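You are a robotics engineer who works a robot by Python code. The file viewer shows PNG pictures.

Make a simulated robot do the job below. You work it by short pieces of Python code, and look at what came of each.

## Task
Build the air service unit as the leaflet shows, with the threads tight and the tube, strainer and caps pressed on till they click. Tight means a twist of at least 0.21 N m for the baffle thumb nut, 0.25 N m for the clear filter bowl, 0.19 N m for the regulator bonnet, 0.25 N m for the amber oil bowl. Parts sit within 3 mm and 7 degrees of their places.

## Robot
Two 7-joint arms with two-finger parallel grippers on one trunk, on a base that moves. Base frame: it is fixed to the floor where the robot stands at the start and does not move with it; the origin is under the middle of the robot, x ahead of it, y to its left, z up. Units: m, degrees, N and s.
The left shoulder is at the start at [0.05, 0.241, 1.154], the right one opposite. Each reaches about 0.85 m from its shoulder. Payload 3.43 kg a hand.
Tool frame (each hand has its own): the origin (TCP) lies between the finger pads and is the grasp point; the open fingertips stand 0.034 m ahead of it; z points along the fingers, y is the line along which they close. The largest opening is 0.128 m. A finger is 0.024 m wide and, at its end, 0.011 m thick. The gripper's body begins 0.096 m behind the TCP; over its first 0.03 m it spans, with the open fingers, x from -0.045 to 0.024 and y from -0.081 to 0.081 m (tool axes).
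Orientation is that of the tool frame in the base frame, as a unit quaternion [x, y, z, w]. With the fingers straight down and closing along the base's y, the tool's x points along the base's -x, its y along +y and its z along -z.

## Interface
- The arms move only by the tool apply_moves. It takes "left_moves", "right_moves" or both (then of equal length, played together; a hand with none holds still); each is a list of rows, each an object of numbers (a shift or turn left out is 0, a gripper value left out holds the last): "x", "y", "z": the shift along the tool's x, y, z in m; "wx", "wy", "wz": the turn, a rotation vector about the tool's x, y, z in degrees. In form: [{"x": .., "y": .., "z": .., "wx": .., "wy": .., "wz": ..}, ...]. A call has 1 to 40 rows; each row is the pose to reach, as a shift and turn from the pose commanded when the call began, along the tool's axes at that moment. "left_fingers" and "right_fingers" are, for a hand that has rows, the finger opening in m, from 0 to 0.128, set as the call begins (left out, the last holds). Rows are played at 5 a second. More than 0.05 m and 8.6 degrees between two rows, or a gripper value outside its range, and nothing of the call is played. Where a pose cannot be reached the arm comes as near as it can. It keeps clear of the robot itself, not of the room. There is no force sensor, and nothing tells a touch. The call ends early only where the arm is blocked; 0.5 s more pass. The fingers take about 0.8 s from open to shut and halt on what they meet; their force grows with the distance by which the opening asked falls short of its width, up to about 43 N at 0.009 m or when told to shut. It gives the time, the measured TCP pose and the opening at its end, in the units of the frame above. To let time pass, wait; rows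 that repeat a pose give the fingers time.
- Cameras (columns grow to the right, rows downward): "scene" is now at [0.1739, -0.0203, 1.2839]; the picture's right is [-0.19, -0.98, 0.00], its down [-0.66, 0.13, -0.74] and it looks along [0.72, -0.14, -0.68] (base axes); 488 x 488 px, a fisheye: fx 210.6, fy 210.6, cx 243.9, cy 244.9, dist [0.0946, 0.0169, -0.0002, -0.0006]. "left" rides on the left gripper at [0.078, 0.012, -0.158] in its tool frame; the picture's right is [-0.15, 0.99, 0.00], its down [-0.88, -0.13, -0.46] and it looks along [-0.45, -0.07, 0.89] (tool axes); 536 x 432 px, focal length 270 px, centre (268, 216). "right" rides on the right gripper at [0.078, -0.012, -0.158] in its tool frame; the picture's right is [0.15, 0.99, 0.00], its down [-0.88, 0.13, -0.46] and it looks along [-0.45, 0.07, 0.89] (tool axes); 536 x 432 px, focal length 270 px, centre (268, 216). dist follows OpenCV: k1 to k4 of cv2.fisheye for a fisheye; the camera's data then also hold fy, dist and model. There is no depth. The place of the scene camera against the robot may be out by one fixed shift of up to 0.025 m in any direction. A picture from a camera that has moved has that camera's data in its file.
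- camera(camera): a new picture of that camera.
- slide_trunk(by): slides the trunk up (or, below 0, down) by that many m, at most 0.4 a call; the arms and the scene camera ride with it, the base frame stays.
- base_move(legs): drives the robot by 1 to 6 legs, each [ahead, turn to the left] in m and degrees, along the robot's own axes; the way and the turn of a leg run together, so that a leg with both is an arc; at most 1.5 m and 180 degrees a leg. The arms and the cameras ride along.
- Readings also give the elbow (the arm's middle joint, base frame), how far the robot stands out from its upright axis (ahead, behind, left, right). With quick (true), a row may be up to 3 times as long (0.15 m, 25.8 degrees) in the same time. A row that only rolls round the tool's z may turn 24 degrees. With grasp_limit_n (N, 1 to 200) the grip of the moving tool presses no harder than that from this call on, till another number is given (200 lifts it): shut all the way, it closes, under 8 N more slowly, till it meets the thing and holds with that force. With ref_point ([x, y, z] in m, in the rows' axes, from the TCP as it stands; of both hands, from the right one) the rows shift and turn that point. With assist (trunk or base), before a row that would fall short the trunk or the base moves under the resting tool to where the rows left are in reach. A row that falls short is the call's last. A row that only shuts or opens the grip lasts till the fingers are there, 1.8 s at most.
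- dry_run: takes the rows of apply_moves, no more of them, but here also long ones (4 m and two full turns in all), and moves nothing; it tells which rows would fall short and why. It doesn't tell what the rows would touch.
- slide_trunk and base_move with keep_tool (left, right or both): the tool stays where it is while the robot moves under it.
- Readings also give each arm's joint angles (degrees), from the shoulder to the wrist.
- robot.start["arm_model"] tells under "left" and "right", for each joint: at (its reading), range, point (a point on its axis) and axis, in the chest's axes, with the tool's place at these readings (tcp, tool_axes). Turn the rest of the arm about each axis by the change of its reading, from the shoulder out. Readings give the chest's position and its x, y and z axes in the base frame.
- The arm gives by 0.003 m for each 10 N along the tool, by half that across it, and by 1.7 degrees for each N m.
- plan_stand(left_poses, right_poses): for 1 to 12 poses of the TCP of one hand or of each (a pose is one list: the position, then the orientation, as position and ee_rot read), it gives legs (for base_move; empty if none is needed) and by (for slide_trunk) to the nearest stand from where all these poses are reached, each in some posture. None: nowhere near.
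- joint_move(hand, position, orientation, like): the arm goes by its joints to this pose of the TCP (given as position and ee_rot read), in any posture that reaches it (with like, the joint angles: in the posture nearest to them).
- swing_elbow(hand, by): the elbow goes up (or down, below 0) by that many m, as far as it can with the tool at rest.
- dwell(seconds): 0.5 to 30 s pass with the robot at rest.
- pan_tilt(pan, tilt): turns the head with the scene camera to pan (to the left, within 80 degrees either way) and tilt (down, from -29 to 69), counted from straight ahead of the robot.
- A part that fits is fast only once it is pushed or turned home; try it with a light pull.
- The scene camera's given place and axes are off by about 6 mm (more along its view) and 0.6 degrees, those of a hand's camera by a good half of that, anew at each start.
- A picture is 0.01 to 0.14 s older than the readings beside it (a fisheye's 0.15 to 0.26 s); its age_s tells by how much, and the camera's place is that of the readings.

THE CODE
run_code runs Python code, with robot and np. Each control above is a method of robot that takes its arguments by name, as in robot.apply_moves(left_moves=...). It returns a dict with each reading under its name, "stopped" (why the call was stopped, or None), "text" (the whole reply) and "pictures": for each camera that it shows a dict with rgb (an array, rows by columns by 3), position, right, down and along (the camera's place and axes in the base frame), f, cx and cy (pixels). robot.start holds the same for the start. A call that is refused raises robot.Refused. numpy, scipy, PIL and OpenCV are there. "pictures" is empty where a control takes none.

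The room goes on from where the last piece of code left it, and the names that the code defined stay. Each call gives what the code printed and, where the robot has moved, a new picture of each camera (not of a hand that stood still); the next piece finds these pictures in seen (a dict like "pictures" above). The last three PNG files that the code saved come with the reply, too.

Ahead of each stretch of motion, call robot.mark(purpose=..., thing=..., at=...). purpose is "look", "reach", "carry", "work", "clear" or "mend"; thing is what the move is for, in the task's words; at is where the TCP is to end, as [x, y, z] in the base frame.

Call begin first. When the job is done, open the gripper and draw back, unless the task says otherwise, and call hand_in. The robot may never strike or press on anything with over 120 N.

Request:
begin()

```text
The code runs in /workdir/runs/start0.
clock: 0.0
left_position: [0.4405, 0.0218, 1.1585]
left_ee_rot: [0.0, 1.0, 0.0, -0.001]
left_width: 0.1279
left_joint angles: [112.5, 10.2, -76.3, 75.1, 108.3, -111.8, 71.3]
left_elbow: [0.3361, 0.2782, 1.2767]
right_position: [0.3508, -0.2656, 1.2097]
right_ee_rot: [0.001, 1.0, 0.0, 0.0]
right_width: 0.128
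right_joint angles: [-13.5, 136.6, 45.0, 100.7, 139.7, -99.8, 40.0]
right_elbow: [0.1187, -0.4432, 1.3788]
trunk travel left (down, up): [-0.325, 0.076]
robot x, y, heading: [-0.0012, -0.0028, 0.0]
stands out: [0.485, 0.28, 0.344, 0.519]
chest position: [-0.0006, -0.0012, 1.1539]
chest axes: [[1.0, 0.0, 0.0], [0.0, 1.0, 0.0], [0.0, 0.0, 1.0]]
head pan, tilt: [-11.1, 42.6]
at 0 s; pictures: scene, right, left
```

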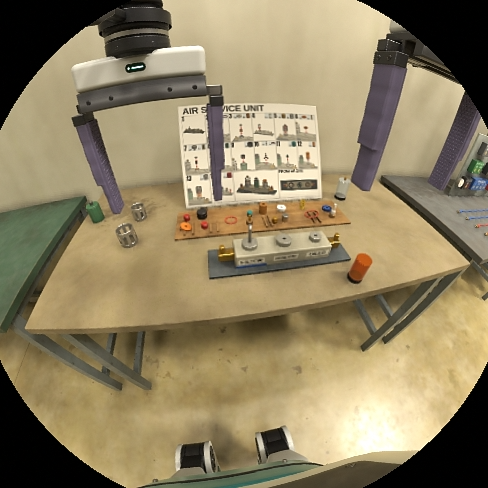

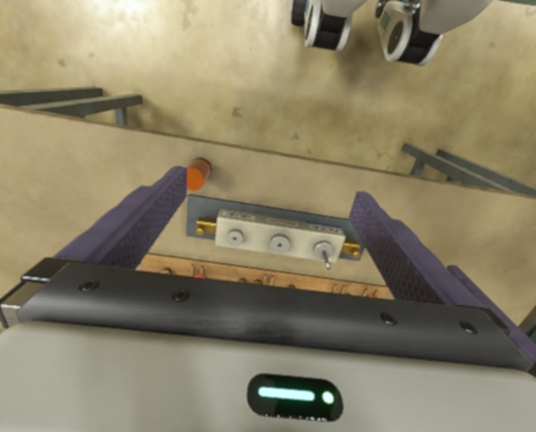

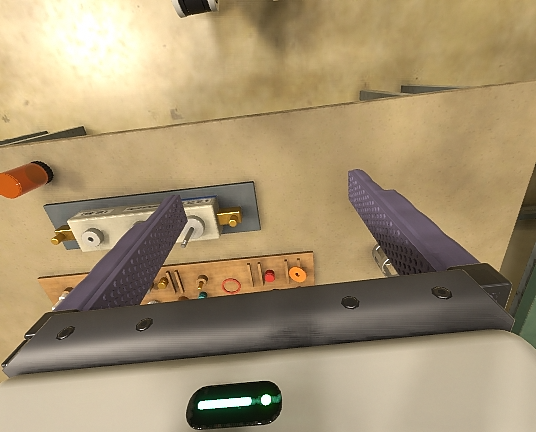

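```python
from PIL import Image
import cv2, json
print(robot.start.keys())
print(robot.start['arm_model'])
for k,v in robot.start['pictures'].items():
    print(k,{a:b for a,b in v.items() if a!='rgb'})
def crop(p,box,s,name):
    im=Image.fromarray(p['rgb'] if isinstance(p,dict) else p).crop(box)
    im=im.resize((im.width*s,im.height*s),Image.LANCZOS); im.save(name)
P=robot.start['pictures']
crop(P['scene'],(165,95,335,215),7,'a.png')
crop(P['scene'],(160,170,390,300),5,'b.png')
```

```text
dict_keys(['stopped', 'text', 'clock', 'left_position', 'left_ee_rot', 'left_width', 'left_joint angles', 'left_elbow', 'right_position', 'right_ee_rot', 'right_width', 'right_joint angles', 'right_elbow', 'trunk travel left (down, up)', 'robot x, y, heading', 'stands out', 'chest position', 'chest axes', 'head pan, tilt', 'pictures', 'arm_model'])
{'left': {'at': [112.5, 10.21, -76.26, 75.15, 108.27, -111.82, 71.31], 'range': [[-66.0, 170.0], [-23.0, 147.0], [-147.0, 147.0], [2.0, 144.0], [-164.0, 164.0], [-115.0, 115.0], [-172.0, 172.0]], 'point': [[0.05, 0.1767, 0.0], [0.05, 0.2411, 0.0], [0.1346, 0.2576, 0.035], [0.3332, 0.277, 0.1225], [0.3792, 0.2009, 0.164], [0.4401, 0.0217, 0.24], [0.4401, 0.0217, 0.185]], 'axis': [[0.0, -1.0, 0.0], [-0.3827, 0.0, 0.9239], [-0.9092, -0.1772, -0.3767], [0.4106, -0.2337, -0.8813], [-0.2989, 0.8787, -0.3723], [-0.9467, -0.3221, 0.0], [-0.0002, 0.0006, 1.0]], 'slides': [False, False, False, False, False, False, False], 'tcp': [0.4402, 0.0216, 0.004], 'tool_axes': [[-1.0, -0.0018, -0.0002], [-0.0018, 1.0, -0.0006], [0.0002, -0.0006, -1.0]]}, 'right': {'at': [-13.47, 136.56, 45.03, 100.72, 139.67, -99.84, 40.03], 'range': [[-66.0, 170.0], [-23.0, 147.0], [-147.0, 147.0], [2.0, 144.0], [-164.0, 164.0], [-115.0, 115.0], [-172.0, 172.0]], 'point': [[0.05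, -0.1768, 0.0], [0.05, -0.2412, 0.0], [0.0657, -0.3051, 0.0657], [0.1184, -0.444, 0.2251], [0.1972, -0.3949, 0.2566], [0.3513, -0.2658, 0.2916], [0.3513, -0.2658, 0.2366]], 'axis': [[0.0, -1.0, 0.0], [-0.9725, 0.0, 0.233], [0.1692, -0.6875, 0.7062], [-0.5749, 0.5132, 0.6373], [0.7551, 0.6327, 0.1717], [0.6422, -0.7665, 0.0003], [0.0008, 0.0002, -1.0]], 'slides': [False, False, False, False, False, False, False], 'tcp': [0.3515, -0.2657, 0.0556], 'tool_axes': [[-1.0, 0.0013, -0.0008], [0.0013, 1.0, 0.0002], [0.0008, 0.0002, -1.0]]}}
scene {'position': array([ 0.1739, -0.0203,  1.2839]), 'right': array([-0.1921, -0.9814,  0.    ]), 'down': array([-0.6647,  0.1301, -0.7357]), 'along': array([ 0.722 , -0.1413, -0.6773]), 'f': 210.6, 'cx': 243.9, 'cy': 244.9, 'fy': 210.6, 'dist': array([ 0.0946,  0.0169, -0.0002, -0.0006]), 'model': 'fisheye', 'age_s': 0.163}
right {'position': array([ 0.2741, -0.277 ,  1.3677]), 'right': array([-0.1451,  0.9894,  0.002 ]), 'down': array([0.8806, 0.1281, 0.4562]), 'along': array([ 0.4511,  0.0679, -0.8898]), 'f': 269.9, 'cx': 268.0, 'cy': 216.0, 'age_s': 0.094}
left {'position': array([0.3616, 0.0329, 1.3182]), 'right': array([ 0.1442,  0.9896, -0.0018]), 'down': array([ 0.881 , -0.1275,  0.4557]), 'along': array([ 0.4507, -0.0672, -0.8901]), 'f': 269.9, 'cx': 268.0, 'cy': 216.0, 'age_s': 0.111}
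at 0 s; pictures: a.png, b.png
```

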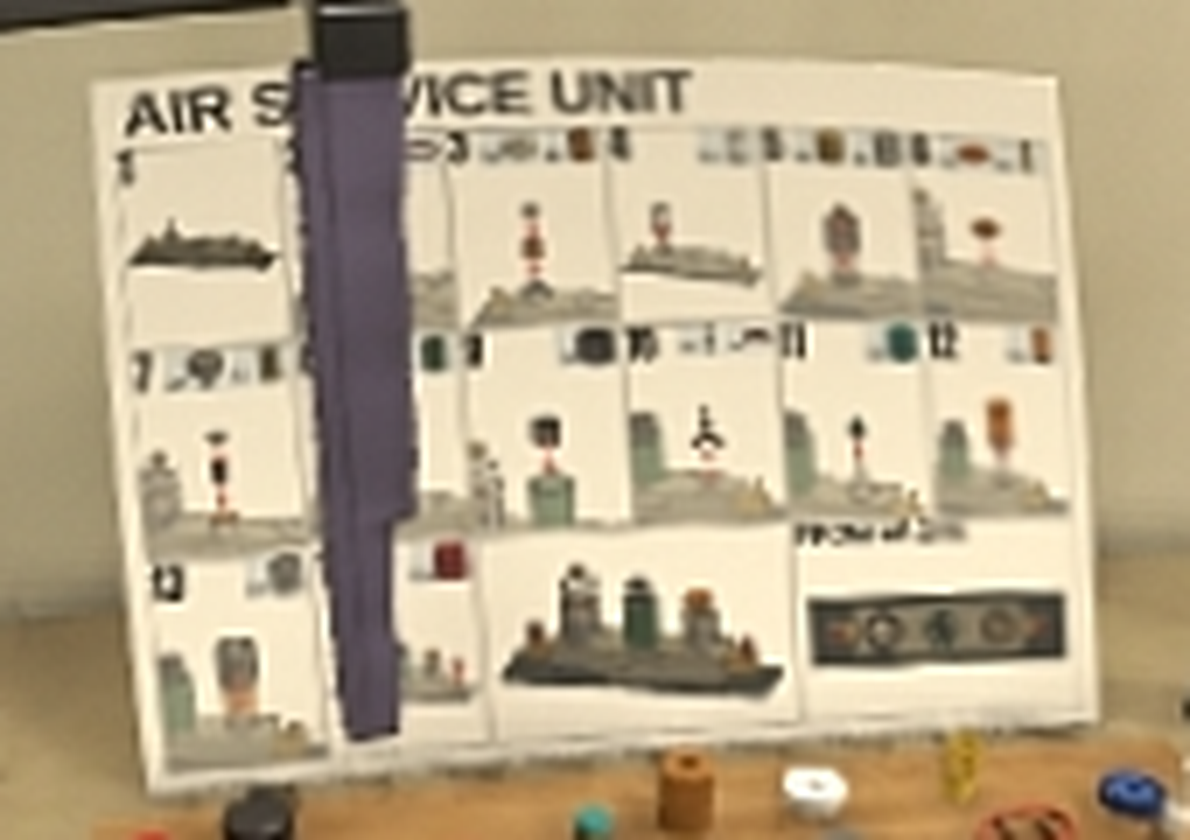

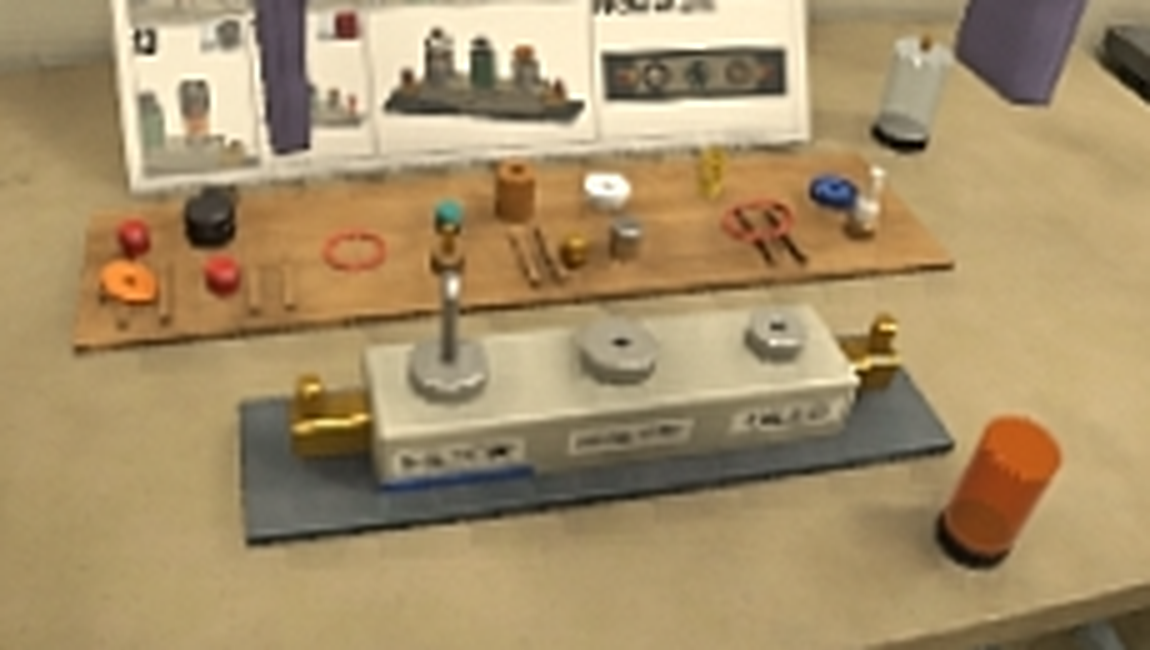

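```python
from scipy.spatial.transform import Rotation as Rot
def ray(p,u,v):
    if p.get('model')=='fisheye':
        K=np.array([[p['f'],0,p['cx']],[0,p['fy'],p['cy']],[0,0,1.]])
        xy=cv2.fisheye.undistortPoints(np.array([[[u,v]]],float),K,np.array(p['dist']))[0,0]
    else: xy=np.array([(u-p['cx'])/p['f'],(v-p['cy'])/p['f']])
    d=xy[0]*np.array(p['right'])+xy[1]*np.array(p['down'])+np.array(p['along'])
    return np.array(p['position']),d/np.linalg.norm(d)
def proj(p,X):
    X=np.atleast_2d(np.array(X,float))-p['position']
    c=np.stack([X@p['right'],X@p['down'],X@p['along']],1)
    if p.get('model')=='fisheye':
        r=np.hypot(c[:,0],c[:,1]); th=np.arctan2(r,c[:,2]); k=p['dist']
        td=th*(1+k[0]*th**2+k[1]*th**4+k[2]*th**6+k[3]*th**8)
        s=td/np.maximum(r,1e-12)
        o=np.stack([p['cx']+p['f']*c[:,0]*s,p['cy']+p['fy']*c[:,1]*s],1)
    else: o=np.stack([p['cx']+p['f']*c[:,0]/c[:,2],p['cy']+p['f']*c[:,1]/c[:,2]],1)
    return o[0] if len(o)==1 else o
def onz(p,u,v,z):
    o,d=ray(p,u,v); return o+d*(z-o[2])/d[2]
def tri(*obs):
    A=np.zeros((3,3));b=np.zeros(3);R=[]
    for p,u,v in obs:
        o,d=ray(p,u,v);M=np.eye(3)-np.outer(d,d);A+=M;b+=M@o;R.append((o,M))
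    X=np.linalg.solve(A,b)
    return X.round(4),[round(float(np.linalg.norm(M@(X-o))),4) for o,M in R]
from PIL import ImageDraw
def crop(p,box,s,name,grid=10,marks=None):
    im=Image.fromarray(p['rgb'] if isinstance(p,dict) else p).crop(box)
    im=im.resize((im.width*s,im.height*s),Image.BICUBIC)
    d=ImageDraw.Draw(im)
    if grid:
        for u in range((box[0]//grid+1)*grid,box[2],grid):
            x=(u-box[0]+.5)*s; d.line([(x,0),(x,6)],fill=(255,255,0)); d.text((x-8,7),str(u),fill=(255,255,0))
        for v in range((box[1]//grid+1)*grid,box[3],grid):
            y=(v-box[1]+.5)*s; d.line([(0,y),(6,y)],fill=(255,255,0)); d.text((8,y-5),str(v),fill=(255,255,0))
    if marks is not None:
        for (u,v) in marks:
            x=(u-box[0]+.5)*s;y=(v-box[1]+.5)*s
            d.ellipse([x-1.5,y-1.5,x+1.5,y+1.5],fill=(0,255,0))
    im.save(name)
crop(P['left'],(0,150,330,320),4,'a.png',20)
crop(P['right'],(130,150,400,310),5,'b.png',20)
crop(P['scene'],(60,170,240,290),6,'c.png',10)
```

```text
at 0 s; pictures: a.png, b.png, c.png
```

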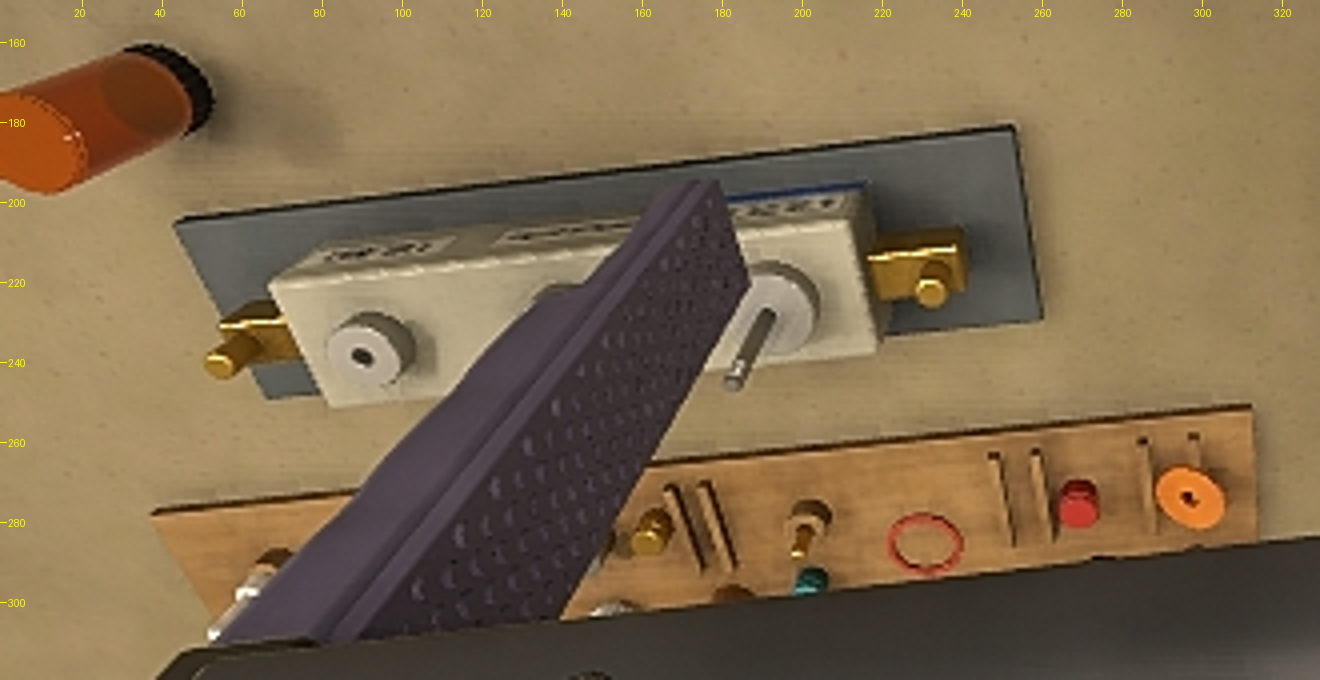

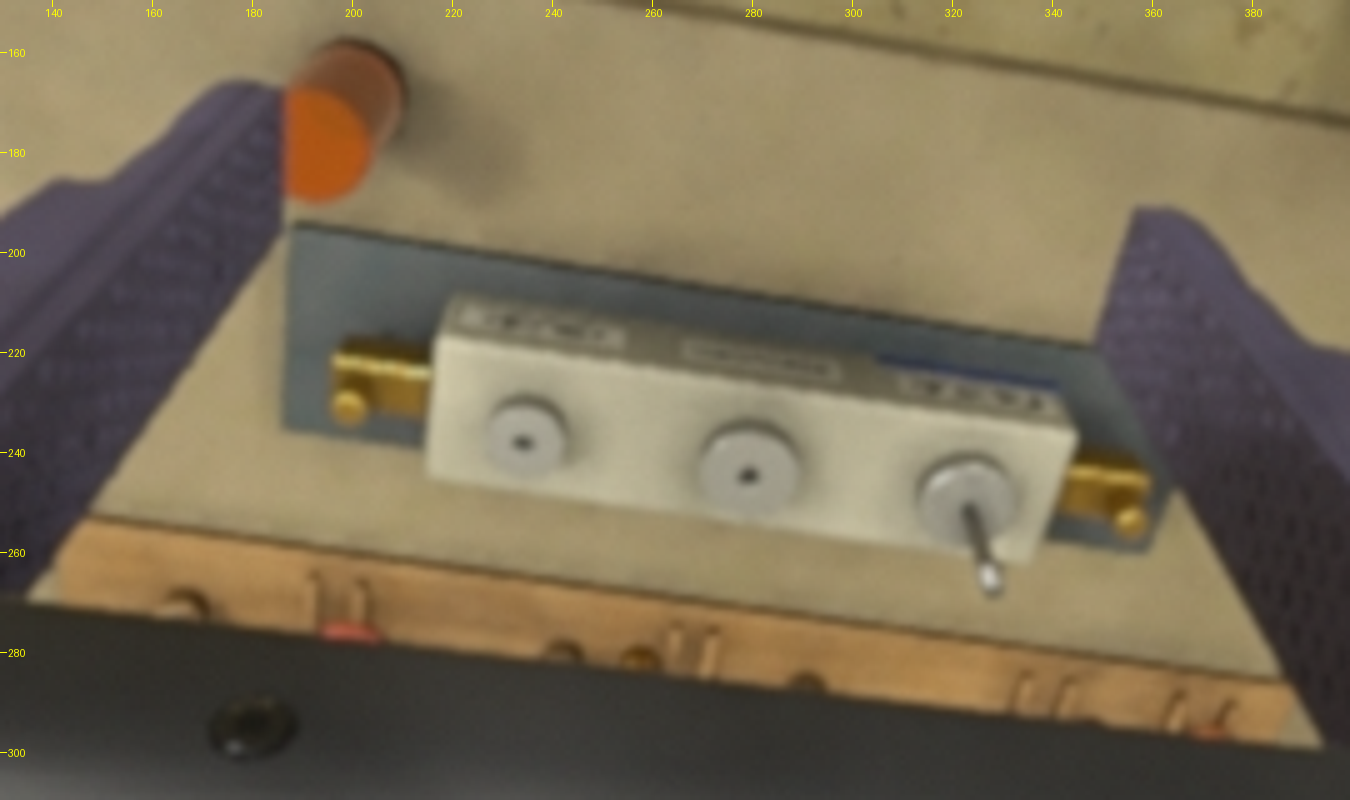

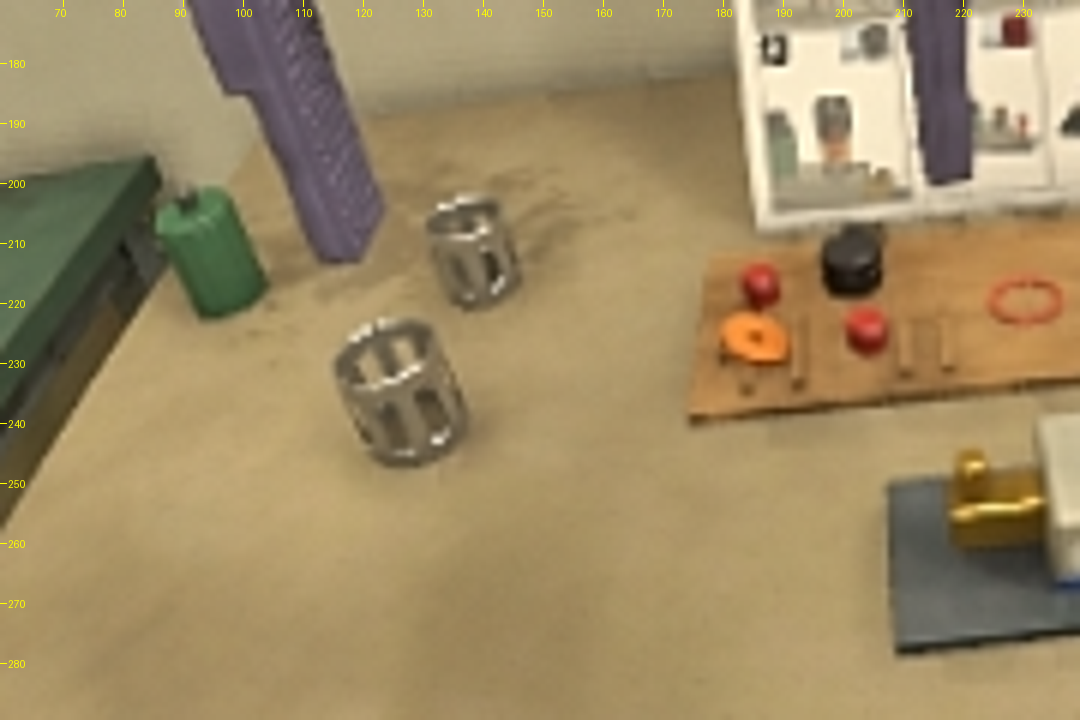

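```python
L,R_,S=P['left'],P['right'],P['scene']
print('oil hole',tri((L,90,238.5),(R_,234.1,237.9)),tri((L,90,238.5),(R_,234.1,237.9),(S,314.9,234.9)))
print('stud',tri((L,182.75,245),(R_,327.7,265.7)),tri((L,182.75,245),(R_,327.7,265.7),(S,249.9,224.5)))
print('plate nr',tri((L,43.5,205),(R_,188.3,194.3)),tri((L,43.5,205),(R_,188.3,194.3),(S,350.1,257.9)))
print('tray nr',tri((L,37.5,278),(R_,147.5,253)),tri((L,37.5,278),(R_,147.5,253),(S,350,222.5)))
print('nipple R',tri((L,54.5,239.5),(R_,199,230.5)))
print('nipple L',tri((L,232.3,222.3),(R_,355.3,253.7)))
```

```text
oil hole (array([ 0.556 , -0.3011,  0.9275]), [0.0024, 0.0024]) (array([ 0.5582, -0.2992,  0.9249]), [0.0042, 0.0033, 0.0054])
stud (array([ 0.5609, -0.1258,  0.9762]), [0.0035, 0.0035]) (array([ 0.5627, -0.1207,  0.9774]), [0.0053, 0.0072, 0.0099])
plate nr (array([ 0.5048, -0.404 ,  0.8687]), [0.0028, 0.0028]) (array([ 0.5061, -0.4042,  0.8656]), [0.0037, 0.0026, 0.0027])
tray nr (array([ 0.6515, -0.487 ,  0.8828]), [0.0037, 0.0037]) (array([ 0.6531, -0.4899,  0.878 ]), [0.0053, 0.0026, 0.0031])
nipple R (array([ 0.5533, -0.3696,  0.92  ]), [0.002, 0.002])
nipple L (array([ 0.5627, -0.0572,  0.9211]), [0.0028, 0.0028])
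at 0 s; pictures: none, as the robot has not moved
```

```python
zt=0.865
for n,(u,v) in dict(lbl=(186,208),lbr=(322,198),edgeL=(27,329),edgeM=(250,313),edgeR=(470,265),backL=(130,188),guard1=(127,242),guard2=(139,217),green=(97,219),clear=(340,197),amber=(355,279),trayNL=(174,239),trayFL=(177,212),trayFR=(333,200),trayNR=(350,222)).items():
    print(n,onz(S,u,v,zt).round(3))
for (u,v) in [(178,106),(316,106)]:
    o,d=ray(S,u,v)
    print([ (o+d*(x-o[0])/d[0]).round(3) for x in (0.8,0.85,0.9,0.95)])
help(robot.plan_stand)
```

```text
lbl [0.862 0.066 0.865]
lbr [ 0.838 -0.478  0.865]
edgeL [0.416 0.497 0.865]
edgeM [ 0.399 -0.078  0.865]
edgeR [ 0.365 -0.87   0.865]
backL [1.114 0.345 0.865]
guard1 [0.706 0.259 0.865]
guard2 [0.845 0.244 0.865]
green [0.878 0.429 0.865]
clear [ 0.837 -0.566  0.865]
amber [ 0.432 -0.372  0.865]
trayNL [0.689 0.101 0.865]
trayFL [0.842 0.099 0.865]
trayFR [ 0.817 -0.519  0.865]
trayNR [ 0.666 -0.504  0.865]
[array([0.8  , 0.034, 1.225]), array([0.85 , 0.038, 1.22 ]), array([0.9  , 0.042, 1.215]), array([0.95 , 0.047, 1.21 ])]
[array([ 0.8  , -0.361,  1.219]), array([ 0.85 , -0.388,  1.214]), array([ 0.9  , -0.415,  1.208]), array([ 0.95 , -0.443,  1.203])]
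Help on function call in module __main__:

call(**given)
at 0 s; pictures: none, as the robot has not moved
```

```python
robot.mark(purpose='look',thing='table edge and parts',at=[0.44,0.02,1.16])
r=robot.pan_tilt(pan=-11,tilt=62)
print(r['text'])
for p,pts in ((L,[(0,146),(268,114),(536,82)]),(R_,[(0,107),(268,151),(536,196)])):
    print([onz(p,u,v,zt).round(3) for u,v in pts])
```

```text
clock: 1.2
left_position: [0.4405, 0.0217, 1.1585]
left_ee_rot: [0.0, 1.0, 0.0, -0.001]
left_width: 0.1279
left_joint angles: [112.5, 10.2, -76.3, 75.2, 108.3, -111.8, 71.3]
left_elbow: [0.3361, 0.2782, 1.2767]
right_position: [0.3508, -0.2656, 1.2097]
right_ee_rot: [0.001, 1.0, 0.0, 0.0]
right_width: 0.128
right_joint angles: [-13.5, 136.6, 45.0, 100.7, 139.7, -99.8, 40.0]
right_elbow: [0.1187, -0.4432, 1.3788]
trunk travel left (down, up): [-0.325, 0.076]
robot x, y, heading: [-0.0012, -0.0028, 0.0]
stands out: [0.485, 0.28, 0.344, 0.519]
chest position: [-0.0006, -0.0012, 1.1539]
chest axes: [[1.0, 0.0, 0.0], [0.0, 1.0, 0.0], [0.0, 0.0, 1.0]]
head pan, tilt: [-11.1, 62.0]
[array([ 0.397, -0.425,  0.865]), array([0.412, 0.025, 0.865]), array([0.425, 0.43 , 0.865])]
[array([ 0.386, -0.728,  0.865]), array([ 0.394, -0.258,  0.865]), array([0.406, 0.291, 0.865])]
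at 1 s; pictures: scene
```

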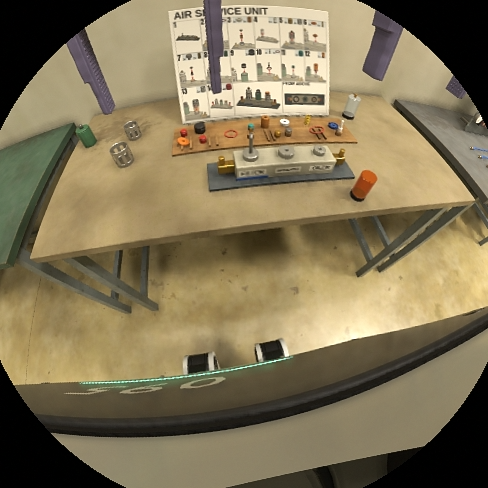

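```python
S2=seen['scene']; print({a:b for a,b in S2.items() if a!='rgb'})
for (u,v) in [(200,375),(280,360),(200,352),(272,341)]:
    print([onz(S2,u,v,z).round(3) for z in (1.1,1.0,0.865,0.5,0.15)])
print([onz(S,250,470,z).round(3) for z in (1.1,1.0,0.865,0.5,0.15)])
print(tri((S2,200,362),(R_,410,35),(S,197,457)))
AM=robot.start['arm_model']
def fk(h,q,full=False):
    m=AM[h];R=np.eye(3);t=np.zeros(3);pts=[]
    for i in range(7):
        a=np.array(m['axis'][i]);a/=np.linalg.norm(a);p=np.array(m['point'][i])
        pts.append(R@p+t)
        Ri=Rot.from_rotvec(a*np.radians(q[i]-m['at'][i])).as_matrix()
        t=t+R@(p-Ri@p);R=R@Ri
    T=R@np.array(m['tcp'])+t; A=R@np.array(m['tool_axes']).T
    return (T,A,np.array(pts)) if full else (T,A)
print(fk('left',AM['left']['at'],True))
crop(S2,(0,280,488,488),3,'a.png',20)
```

```text
{'position': array([ 0.1473, -0.0151,  1.2524]), 'right': array([-0.1921, -0.9814,  0.    ]), 'down': array([-0.8667,  0.1696, -0.4691]), 'along': array([ 0.4604, -0.0901, -0.8831]), 'f': 210.6, 'cx': 243.9, 'cy': 244.9, 'fy': 210.6, 'dist': array([ 0.0946,  0.0169, -0.0002, -0.0006]), 'model': 'fisheye', 'age_s': 0.19}
[array([0.136, 0.017, 1.1  ]), array([0.128, 0.038, 1.   ]), array([0.118, 0.066, 0.865]), array([0.091, 0.143, 0.5  ]), array([0.065, 0.217, 0.15 ])]
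[array([ 0.136, -0.038,  1.1  ]), array([ 0.128, -0.052,  1.   ]), array([ 0.118, -0.072,  0.865]), array([ 0.09 , -0.127,  0.5  ]), array([ 0.063, -0.178,  0.15 ])]
[array([0.151, 0.015, 1.1  ]), array([0.154, 0.034, 1.   ]), array([0.157, 0.061, 0.865]), array([0.166, 0.132, 0.5  ]), array([0.175, 0.201, 0.15 ])]
[array([ 0.149, -0.035,  1.1  ]), array([ 0.151, -0.048,  1.   ]), array([ 0.153, -0.066,  0.865]), array([ 0.158, -0.115,  0.5  ]), array([ 0.163, -0.161,  0.15 ])]
[array([ 0.147, -0.019,  1.1  ]), array([ 0.133, -0.019,  1.   ]), array([ 0.113, -0.018,  0.865]), array([ 0.06 , -0.016,  0.5  ]), array([ 0.009, -0.014,  0.15 ])]
(array([0.1136, 0.151 , 0.3834]), [0.0199, 0.0221, 0.0039])
(array([0.4402, 0.0216, 0.004 ]), array([[-1.0e+00, -1.8e-03,  2.0e-04],
       [-1.8e-03,  1.0e+00, -6.0e-04],
       [-2.0e-04, -6.0e-04, -1.0e+00]]), array([[0.05  , 0.1767, 0.    ],
       [0.05  , 0.2411, 0.    ],
       [0.1346, 0.2576, 0.035 ],
       [0.3332, 0.277 , 0.1225],
       [0.3792, 0.2009, 0.164 ],
       [0.4401, 0.0217, 0.24  ],
       [0.4401, 0.0217, 0.185 ]]))
at 1 s; pictures: a.png
```

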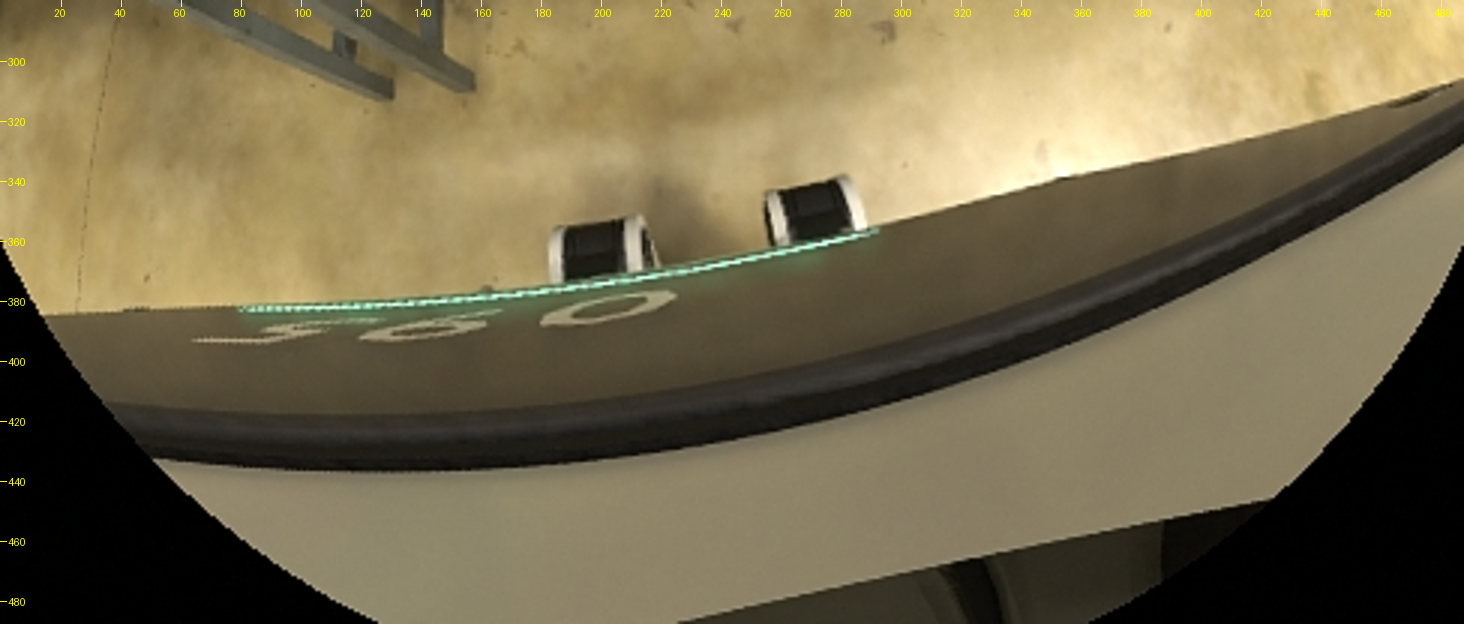

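```python
from scipy.optimize import least_squares
def Rdown(yaw=0,pitch=0):
    # fingers down, turned by yaw about base z; pitch>0 swings the fingers toward tool -x
    return Rot.from_euler('z',yaw,degrees=True)*Rot.from_quat([0,1,0,0])*Rot.from_euler('y',-pitch,degrees=True)
print(Rdown(0,60).as_matrix().round(2))
def ik(h,T,A,q0=None,w=1e-4):
    m=AM[h];lo=np.array(m['range'])[:,0]+1;hi=np.array(m['range'])[:,1]-1
    q0=np.clip(np.array(m['at'] if q0 is None else q0,float),lo+.1,hi-.1)
    def f(q):
        t,a=fk(h,q)
        return np.r_[(t-T)*10,Rot.from_matrix(a@A.T).as_rotvec()*2,(q-q0)*w]
    s=least_squares(f,q0,bounds=(lo,hi))
    t,a=fk(h,s.x)
    return s.x,np.linalg.norm(t-T),np.degrees(Rot.from_matrix(a@A.T).magnitude())
for u,v in [(130,310),(157,308),(360,274),(381,270)]: print(onz(S2,u,v,0).round(2))
for zc in (1.154,1.22):
    C=np.array([0.23,-0.05,zc]);print(zc)
    for h,n,X in [('left','filt',(0.56,-0.125,0.95)),('left','filtH',(0.56,-0.125,1.13)),('left','regH',(0.56,-0.21,1.13)),('left','oilH',(0.555,-0.3,1.13)),('left','guard2',(0.84,0.24,0.91)),('left','green',(0.875,0.425,0.93)),('left','elem',(0.79,-0.2,0.91)),
      ('right','filt',(0.56,-0.125,0.95)),('right','filtH',(0.56,-0.125,1.13)),('right','oilH',(0.555,-0.3,1.13)),('right','amber',(0.435,-0.37,0.95)),('right','clear',(0.83,-0.56,0.95)),('right','blue',(0.77,-0.46,0.9))]:
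        q,e,a=ik(h,np.array(X)-C,Rdown().as_matrix())
        print(' ',h,n,q.round(0),round(e,4),round(a,1),(fk(h,q,True)[2][3]+C).round(2))
```

```text
[[-0.5   0.    0.87]
 [ 0.    1.    0.  ]
 [-0.87  0.   -0.5 ]]
[ 0.48  0.65 -0.  ]
[0.47 0.46 0.  ]
[ 0.43 -0.87  0.  ]
[ 0.42 -1.05  0.  ]
1.154
  left filt [ 95.   1. -88. 100.  95. -91.  99.] 0.0 0.0 [0.59 0.17 1.18]
  left filtH [ 114.   -1.  -75.   86.  114. -104.   94.] 0.0 0.0 [0.56 0.16 1.28]
  left regH [ 116.  -18.  -76.   66.  111. -104.   89.] 0.0 0.0 [0.54 0.08 1.28]
  left oilH [128. -22. -90.  61. 127. -86.  84.] 0.026 8.8 [0.5  0.06 1.33]
  left guard2 [ 90.  31. -91.  54.  90. -89.  22.] 0.0 0.0 [0.55 0.34 1.15]
  left green [ 91.  25. -93.   8.  93. -87. -18.] 0.0117 4.0 [0.57 0.3  1.16]
  left elem [ 89. -22. -90.  30.  89. -83.  52.] 0.0185 6.2 [0.56 0.06 1.15]
  right filt [-65. 146.  72. 127. 104. -70.  88.] 0.0148 4.7 [ 0.53 -0.45  1.26]
  right filtH [-53. 146.  90. 113. 127. -92.  81.] 0.0137 4.6 [ 0.49 -0.45  1.32]
  right oilH [-13. 131.  42. 118. 136. -88.  48.] 0.0 0.0 [ 0.34 -0.51  1.36]
  right amber [  1. 146. -19. 143. 133. -46.  20.] 0.0238 7.7 [ 0.29 -0.47  1.41]
  right clear [-65. 146.  17.  40. 150. -72. -16.] 0.0117 3.8 [ 0.52 -0.46  1.25]
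  right blue [-62. 136.  35.  71. 123. -66.  11.] 0.0 0.0 [ 0.49 -0.5   1.25]
1.22
  left filt [ 87.   0. -94. 100.  87. -87.  99.] 0.0 0.0 [0.59 0.17 1.2 ]
  left filtH [107.  -0. -80.  94. 108. -99.  97.] 0.0 0.0 [0.58 0.17 1.31]
  left regH [108. -16. -81.  74. 106. -99.  93.] 0.0 0.0 [0.56 0.09 1.32]
  left oilH [118. -22. -90.  67. 117. -82.  89.] 0.024 8.1 [0.53 0.06 1.35]
  left guard2 [ 84.  30. -93.  51.  89. -82.  21.] 0.0 0.0 [0.56 0.33 1.19]
  left green [ 85.  25. -94.   8.  95. -80. -18.] 0.0128 4.3 [0.57 0.3  1.19]
  left elem [ 81. -22. -90.  29.  83. -78.  52.] 0.0203 6.7 [0.56 0.06 1.18]
  right filt [-65. 146.  58. 129.  96. -57.  89.] 0.0265 7.5 [ 0.53 -0.45  1.32]
  right filtH [-62. 146.  90. 119. 117. -89.  86.] 0.0107 3.6 [ 0.52 -0.45  1.34]
  right oilH [-18. 129.  38. 126. 128. -79.  52.] 0.0 0.0 [ 0.36 -0.52  1.41]
  right amber [-19. 146. -19. 143. 119. -27.  31.] 0.0229 7.7 [ 0.38 -0.47  1.45]
  right clear [-65. 146.   9.  51. 155. -57. -16.] 0.0216 6.4 [ 0.52 -0.46  1.31]
  right blue [-65. 146.  17.  70. 141. -51.   3.] 0.0012 0.3 [ 0.52 -0.46  1.31]
at 1 s; pictures: none, as the robot has not moved
```

```python
th=2*np.degrees(np.arctan2(0.11,0.225)); rr=0.225/2/np.sin(np.radians(th)); l=rr*np.radians(th)
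print(th,l)
robot.mark(purpose='reach',thing='work stand before the manifold and parts tray',at=[0.665,-0.09,1.16])
r=robot.base_move(legs=[[l,-th],[l,th]])
print(r['text'])
last=r
```

```text
52.1069906209819 0.1296466659688423
clock: 6.3
left_position: [0.6658, -0.0808, 1.1584]
left_ee_rot: [-0.009, 1.0, 0.0, 0.0]
left_width: 0.1279
left_joint angles: [112.4, 10.3, -76.2, 75.2, 108.2, -111.9, 71.3]
left_elbow: [0.5587, 0.175, 1.275]
right_position: [0.5831, -0.3704, 1.2098]
right_ee_rot: [-0.007, 1.0, 0.0, 0.0]
right_width: 0.128
right_joint angles: [-13.5, 136.6, 45.0, 100.7, 139.7, -99.8, 40.0]
right_elbow: [0.3514, -0.5499, 1.3795]
trunk travel left (down, up): [-0.325, 0.076]
robot x, y, heading: [0.228, -0.1076, 1.0]
stands out: [0.485, 0.28, 0.344, 0.519]
chest position: [0.2269, -0.1086, 1.1539]
chest axes: [[0.9999, 0.0152, 0.0004], [-0.0152, 0.9999, 0.0003], [-0.0003, -0.0003, 1.0]]
head pan, tilt: [-11.1, 62.0]
at 6 s; pictures: scene, right, left
```

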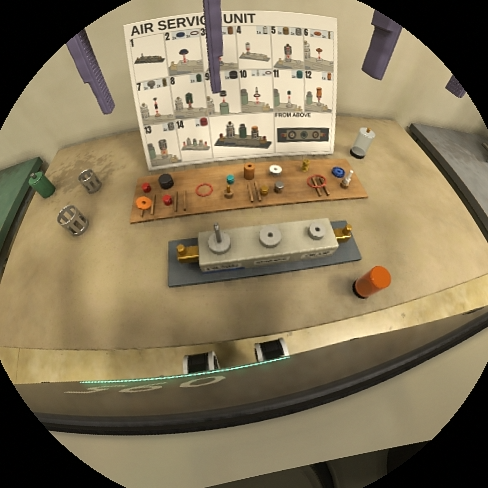

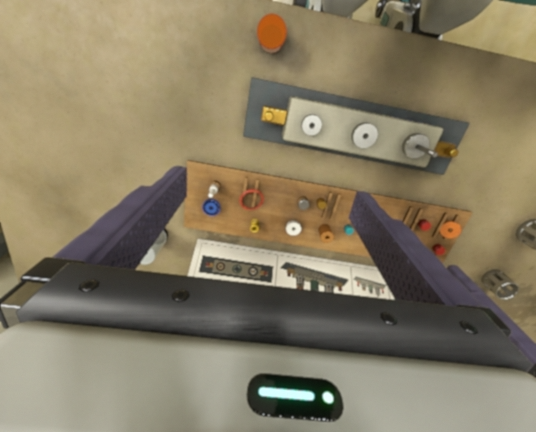

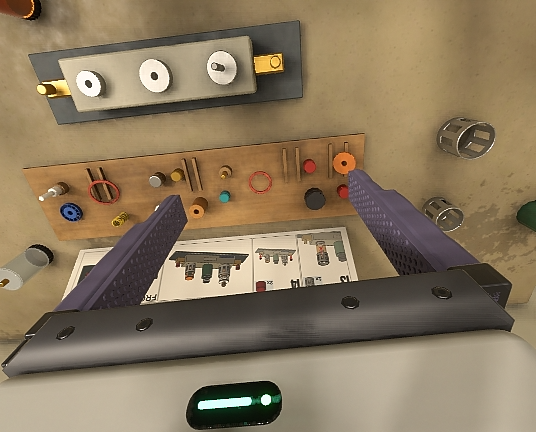

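```python
from scipy.spatial.transform import Slerp
LOG=[]
def logpic(name,p,h,r=None):
    r=r or last
    d=dict(p); d['name']=name; d['h']=h
    if h!='scene': d['tcp']=np.array(r[h+'_position']); d['q']=np.array(r[h+'_ee_rot']); d['w']=r[h+'_width']; d['j']=r[h+'_joint angles']
    d['chest']=r['chest position']
    LOG.append(d); PIC[name]=d; return d
PIC={}
logpic('L0',L,'left',robot.start);logpic('R0',R_,'right',robot.start);logpic('S0',S,'scene',robot.start)
logpic('L1',seen['left'],'left');logpic('R1',seen['right'],'right');logpic('S1',seen['scene'],'scene')
def meas(h,r=None):
    r=r or last
    return np.array(r[h+'_position'],float),Rot.from_quat(r[h+'_ee_rot'])
cmd={h:meas(h) for h in ('left','right')}
def path(h,wps,start=None):
    # wps: (pos,Rot[,speed m/s[,turn deg/s]]) -> list of poses, 5 a second, corners rounded
    p0,R0=start or cmd[h]
    ps=[np.array(p0,float)];Rs=[R0];ts=[0.]
    for w in wps:
        p=np.array(w[0],float);R=w[1] if len(w)>1 and w[1] is not None else Rs[-1]
        v=w[2] if len(w)>2 else 0.22; om=w[3] if len(w)>3 else 40
        T=max(np.linalg.norm(p-ps[-1])/v,np.degrees((Rs[-1].inv()*R).magnitude())/om,0.05)
        ps.append(p);Rs.append(R);ts.append(ts[-1]+T)
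    ps=np.array(ps);sl=Slerp(ts,Rot.concatenate(Rs));T=ts[-1]
    k=0.15 if T>0.5 else 0.0
    n=max(1,int(np.ceil((T+2*k)/0.2-1e-6)));out=[]
    for i in range(1,n+1):
        t=np.clip(-k+(T+2*k)*i/n+np.linspace(-k,k,7),0,T)
        out.append((np.array([np.interp(t,ts,ps[:,j]).mean() for j in range(3)]),sl(t).mean()))
    out[-1]=(ps[-1],Rs[-1])
    return out
def rows(h,poses,start=None):
    p0,R0=start or cmd[h];o=[];prev=np.zeros(3)
    for p,R in poses:
        d=R0.inv().apply(p-p0);w=(R0.inv()*R).as_rotvec(degrees=True)
        a=np.linalg.norm(w)
        if a>90:
            w2=w*(a-360)/a
            if np.linalg.norm(w2-prev)<np.linalg.norm(w-prev): w=w2
        prev=w
        o.append(dict(x=float(d[0]),y=float(d[1]),z=float(d[2]),wx=float(w[0]),wy=float(w[1]),wz=float(w[2])))
    return o
def status(h):
    p,R=meas(h);pc,Rc=cmd[h]
    print(h,'t',last['clock'],'pos',p,'dp(mm)',((p-pc)*1000).round(1),'drot',(R*Rc.inv()).as_rotvec(degrees=True).round(2),'w',last[h+'_width'],'j',last[h+'_joint angles'],'chest z',last['chest position'][2])
def play(left=None,right=None,lf=None,rf=None,quiet=False,**kw):
    global last
    P_={h:list(x) for h,x in (('left',left),('right',right)) if x}
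    n=max(len(x) for x in P_.values())
    for h in P_: P_[h]+= [P_[h][-1]]*(n-len(P_[h]))
    for s in range(0,n,40):
        a=dict(kw)
        for h in P_: a[h+'_moves']=rows(h,P_[h][s:s+40])
        if lf is not None: a['left_fingers']=lf
        if rf is not None: a['right_fingers']=rf
        last=robot.apply_moves(**a)
        for h in P_: cmd[h]=P_[h][s:s+40][-1]
        if last['stopped']:
            print('STOPPED',last['stopped']);print(last['text'])
            for h in P_: status(h); cmd[h]=meas(h)
            return False
    if not quiet:
        for h in P_: status(h)
    return True
def go(h,wps,f=None,**kw):
    return play(**{h:path(h,wps),('lf' if h=='left' else 'rf'):f},**kw)
def dry(h,wps):
    ps=path(h,wps); st=max(1,int(np.ceil(len(ps)/40))); ps=ps[::-1][::st][::-1]
    r=robot.dry_run(**{h+'_moves':rows(h,ps)}); print(r['text'])
CAM={'left':np.array([0.078,0.012,-0.158]),'right':np.array([0.078,-0.012,-0.158])}
def snap(h,name):
    global last
    r=robot.camera(camera=h)
    if h+'_position' in r or h=='scene' and 'chest position' in r: last=r
    return logpic(name,r['pictures'][h],h)
def camat(h,p,R):
    p0=PIC['L0' if h=='left' else 'R0'];R0=Rot.from_quat(p0['q']);D=R*R0.inv()
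    return dict(position=p+R.apply(CAM[h]),right=D.apply(p0['right']),down=D.apply(p0['down']),along=D.apply(p0['along']),f=269.9,cx=268,cy=216)
L1,R1,S1=PIC['L1'],PIC['R1'],PIC['S1']
for n in ('L0','L1','R0','R1'):
    d=PIC[n];R=Rot.from_quat(d['q']);print(n,R.inv().apply(d['position']-d['tcp']).round(4),R.inv().apply([d['right'],d['down'],d['along']]).round(4).tolist())
print(tri((S1,124,26),(S,178,106)),tri((S1,334,26),(S,316,106)),tri((S1,148,169),(S,186,208)),tri((S1,334,157),(S,322,198)))
Rl=Rdown(-12,55);pl=np.array([0.60,-0.12,1.15])-Rl.apply(CAM['left']);print(pl)
print(proj(camat('left',pl,Rl),[[0.92,0.04,1.21],[0.91,-0.43,1.21],[0.85,0.06,0.865],[0.83,-0.47,0.865]]))
dry('left',[(pl,Rl)])
r=robot.camera(camera='left');print(r.keys())
```

```text
L0 [ 0.0792  0.0111 -0.1595] [[-0.1442, 0.9896, 0.0015], [-0.8801, -0.1275, -0.4575], [-0.4525, -0.0672, 0.8892]]
L1 [ 0.0762  0.0124 -0.1588] [[-0.1473, 0.9891, 0.0013], [-0.8806, -0.1306, -0.4555], [-0.4503, -0.0682, 0.8903]]
R0 [ 0.0767 -0.0116 -0.158 ] [[0.1471, 0.9891, -0.002], [-0.8803, 0.1299, -0.4562], [-0.451, 0.0688, 0.8898]]
R1 [ 0.0791 -0.0104 -0.1581] [[0.1468, 0.9892, -0.0002], [-0.8808, 0.1306, -0.4552], [-0.4502, 0.067, 0.8903]]
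(array([1.0633, 0.0567, 1.198 ]), [0.0015, 0.0015]) (array([0.1377, 0.0046, 1.284 ]), [0.006, 0.006]) (array([0.8679, 0.0674, 0.8633]), [0.0017, 0.0017]) (array([ 0.781 , -0.441 ,  0.9016]), [0.0025, 0.0025])
[ 0.76786412 -0.16794871  1.12326878]
[[ 536.00552608  287.41563743]
 [ 123.64284644  315.88114967]
 [ 515.07614867 -116.80500638]
 [  39.13380893   60.34142869]]
every row is in reach
dict_keys(['stopped', 'text', 'taken', 'pictures'])
at 6 s; pictures: scene
```

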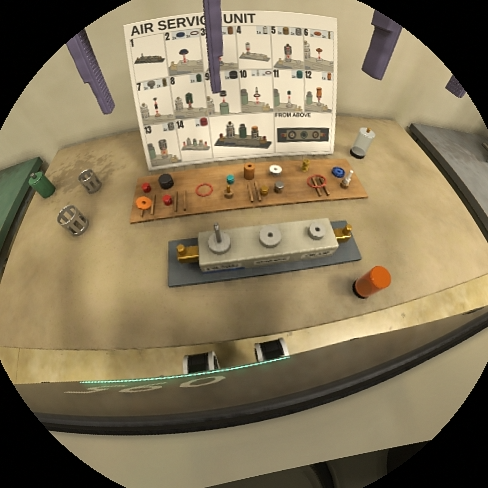

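```python
LC=[[1.05,0.06,1.195],[1.035,-0.475,1.195],[0.865,0.066,0.865],[0.848,-0.47,0.865]]
for pitch,yaw,c in [(55,0,(0.68,-0.17,1.19)),(58,4,(0.68,-0.19,1.17)),(62,4,(0.68,-0.19,1.15)),(66,4,(0.68,-0.19,1.15))]:
    Rl=Rdown(yaw,pitch);pl=np.array(c)-Rl.apply(CAM['left']);print(pitch,pl.round(3))
    print(proj(camat('left',pl,Rl),LC).round(0).tolist())
crop(S1,(118,5,345,175),6,'a.png',0)
crop(L1,(0,0,536,300),3,'b.png',20)
```

```text
55 [ 0.854 -0.182  1.163]
[[468.0, 234.0], [70.0, 282.0], [536.0, -198.0], [-106.0, -87.0]]
58 [ 0.856 -0.19   1.152]
[[455.0, 236.0], [55.0, 286.0], [547.0, -188.0], [-170.0, -137.0]]
62 [ 0.857 -0.19   1.145]
[[453.0, 230.0], [56.0, 283.0], [576.0, -225.0], [-223.0, -166.0]]
66 [ 0.856 -0.19   1.157]
[[449.0, 211.0], [56.0, 264.0], [608.0, -298.0], [-293.0, -234.0]]
at 6 s; pictures: a.png, b.png
```

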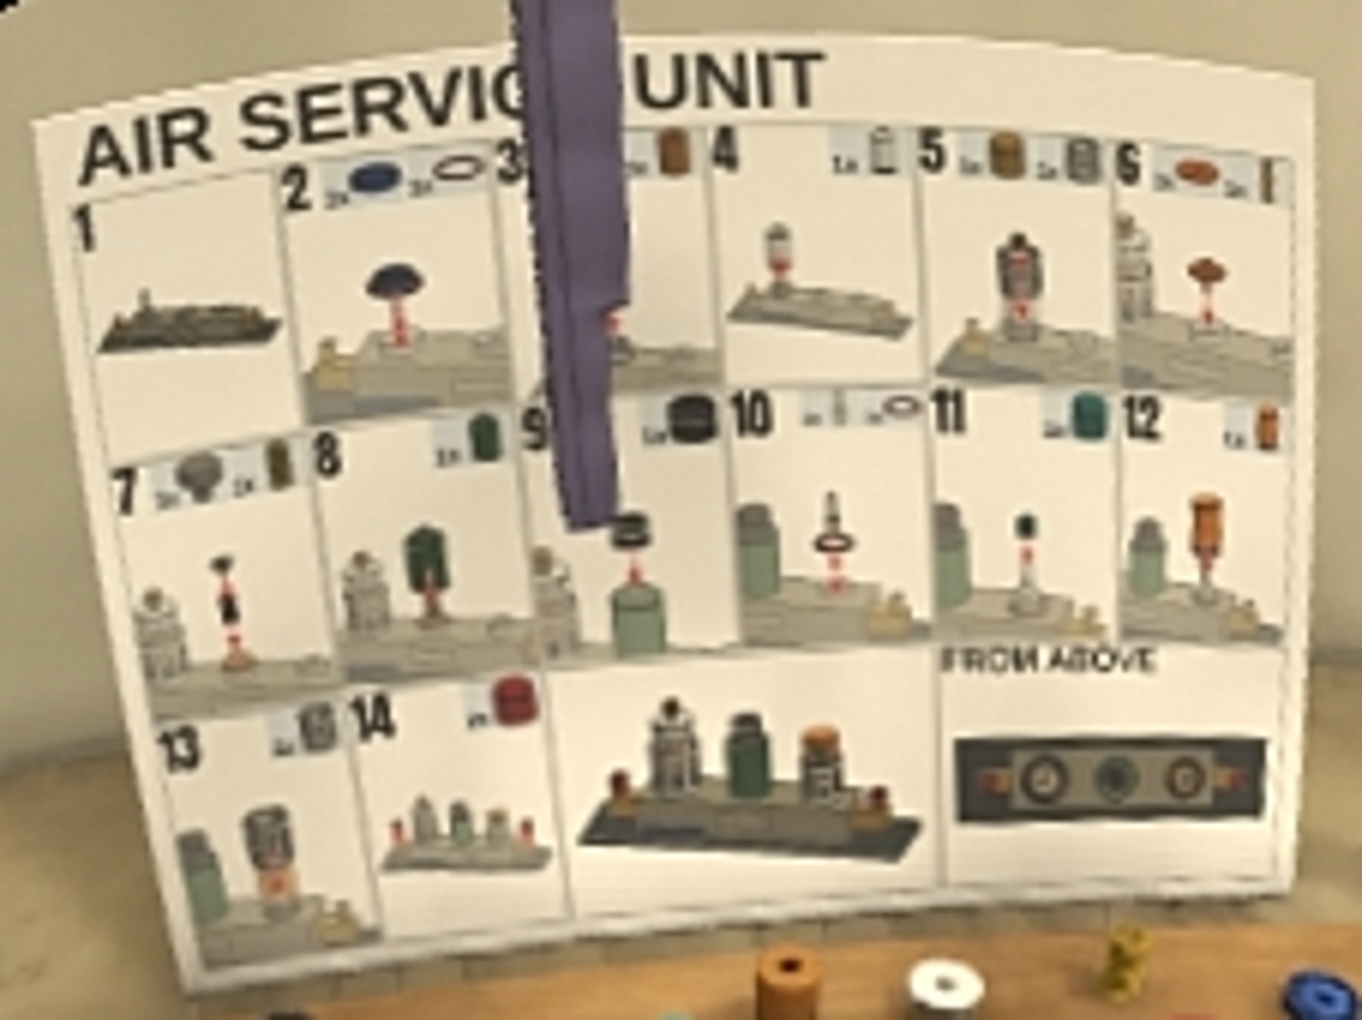

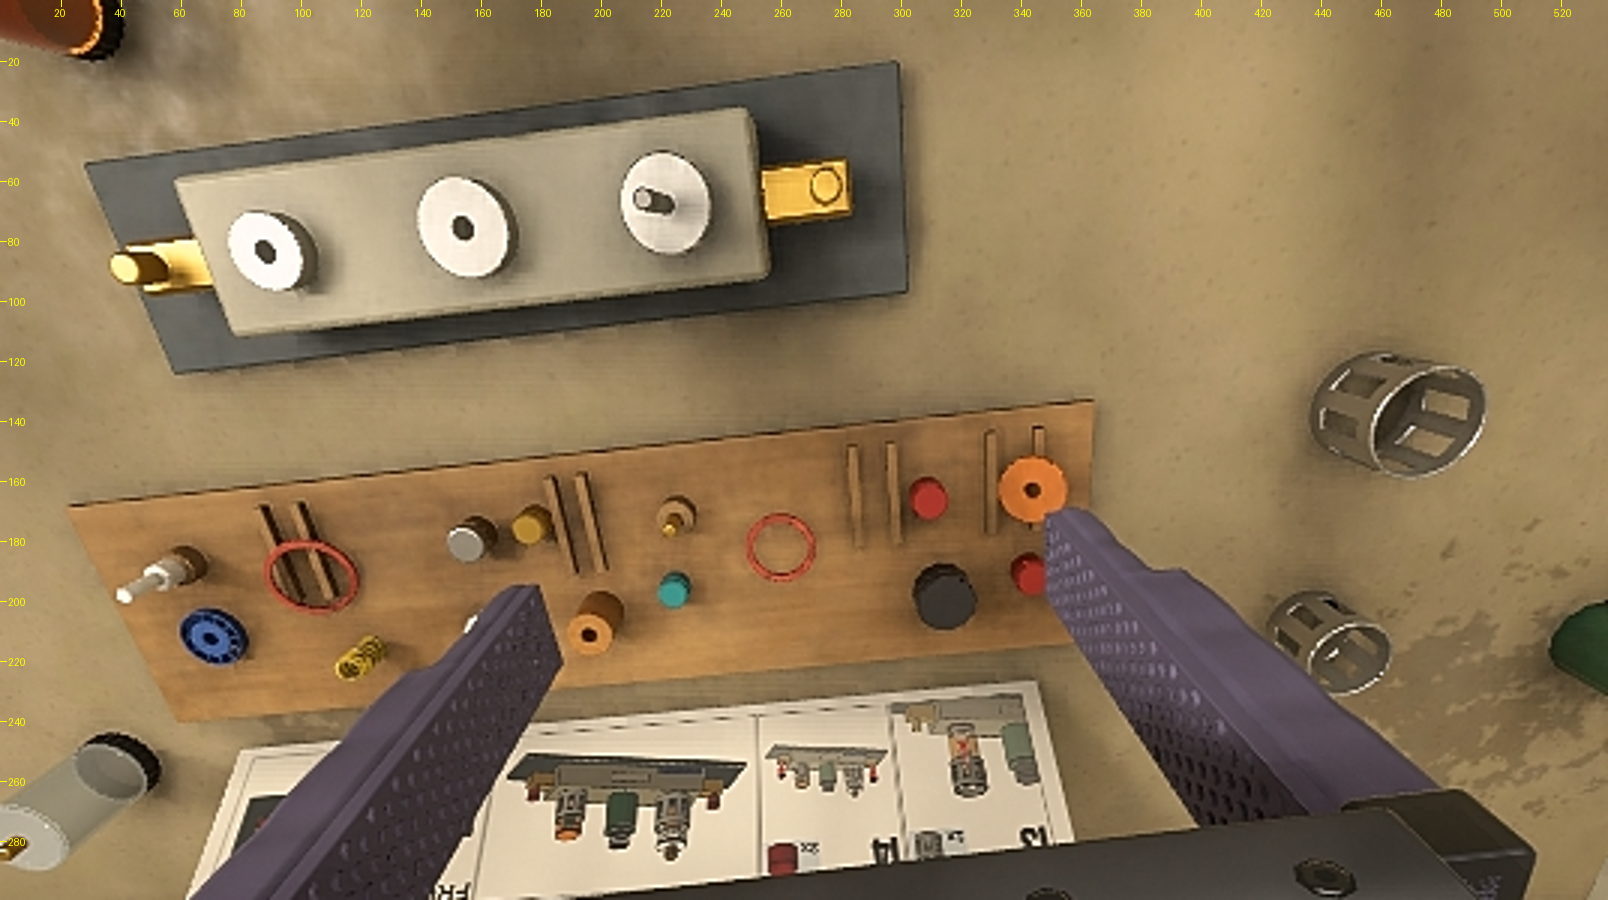

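```python
LCa=np.array(LC)
def leaf(s,t): return (LCa[0]*(1-s)+LCa[1]*s)*(1-t)+(LCa[2]*(1-s)+LCa[3]*s)*t
Rl=Rdown(-2,59);pl=np.array([0.665,-0.18,1.195])-Rl.apply(CAM['left']);print(pl)
print(proj(camat('left',pl,Rl),[leaf(s,t) for t in (0.12,0.42,0.7) for s in (0.2,0.98)]).round(0).tolist())
dry('left',[(pl,Rl)])
robot.mark(purpose='look',thing='leaflet',at=pl.round(3).tolist())
go('left',[(pl,Rl)])
L2=snap('left','L2')
crop(np.ascontiguousarray(L2['rgb'][::-1,::-1]),(0,130,536,432),3,'a.png',0)
```

```text
[ 0.84007964 -0.19812123  1.18048303]
[[398.0, 188.0], [92.0, 228.0], [404.0, 91.0], [51.0, 147.0], [412.0, -32.0], [1.0, 45.0]]
every row is in reach
left t 8.7 pos [ 0.8417 -0.1949  1.1804] dp(mm) [ 1.6  3.2 -0.1] drot [-0.39  0.03 -0.33] w 0.1279 j [118.3, -3.5, -97.8, 74.8, 61.8, -74.6, 82.1] chest z 1.1542
at 9 s; pictures: scene, left, a.png
```

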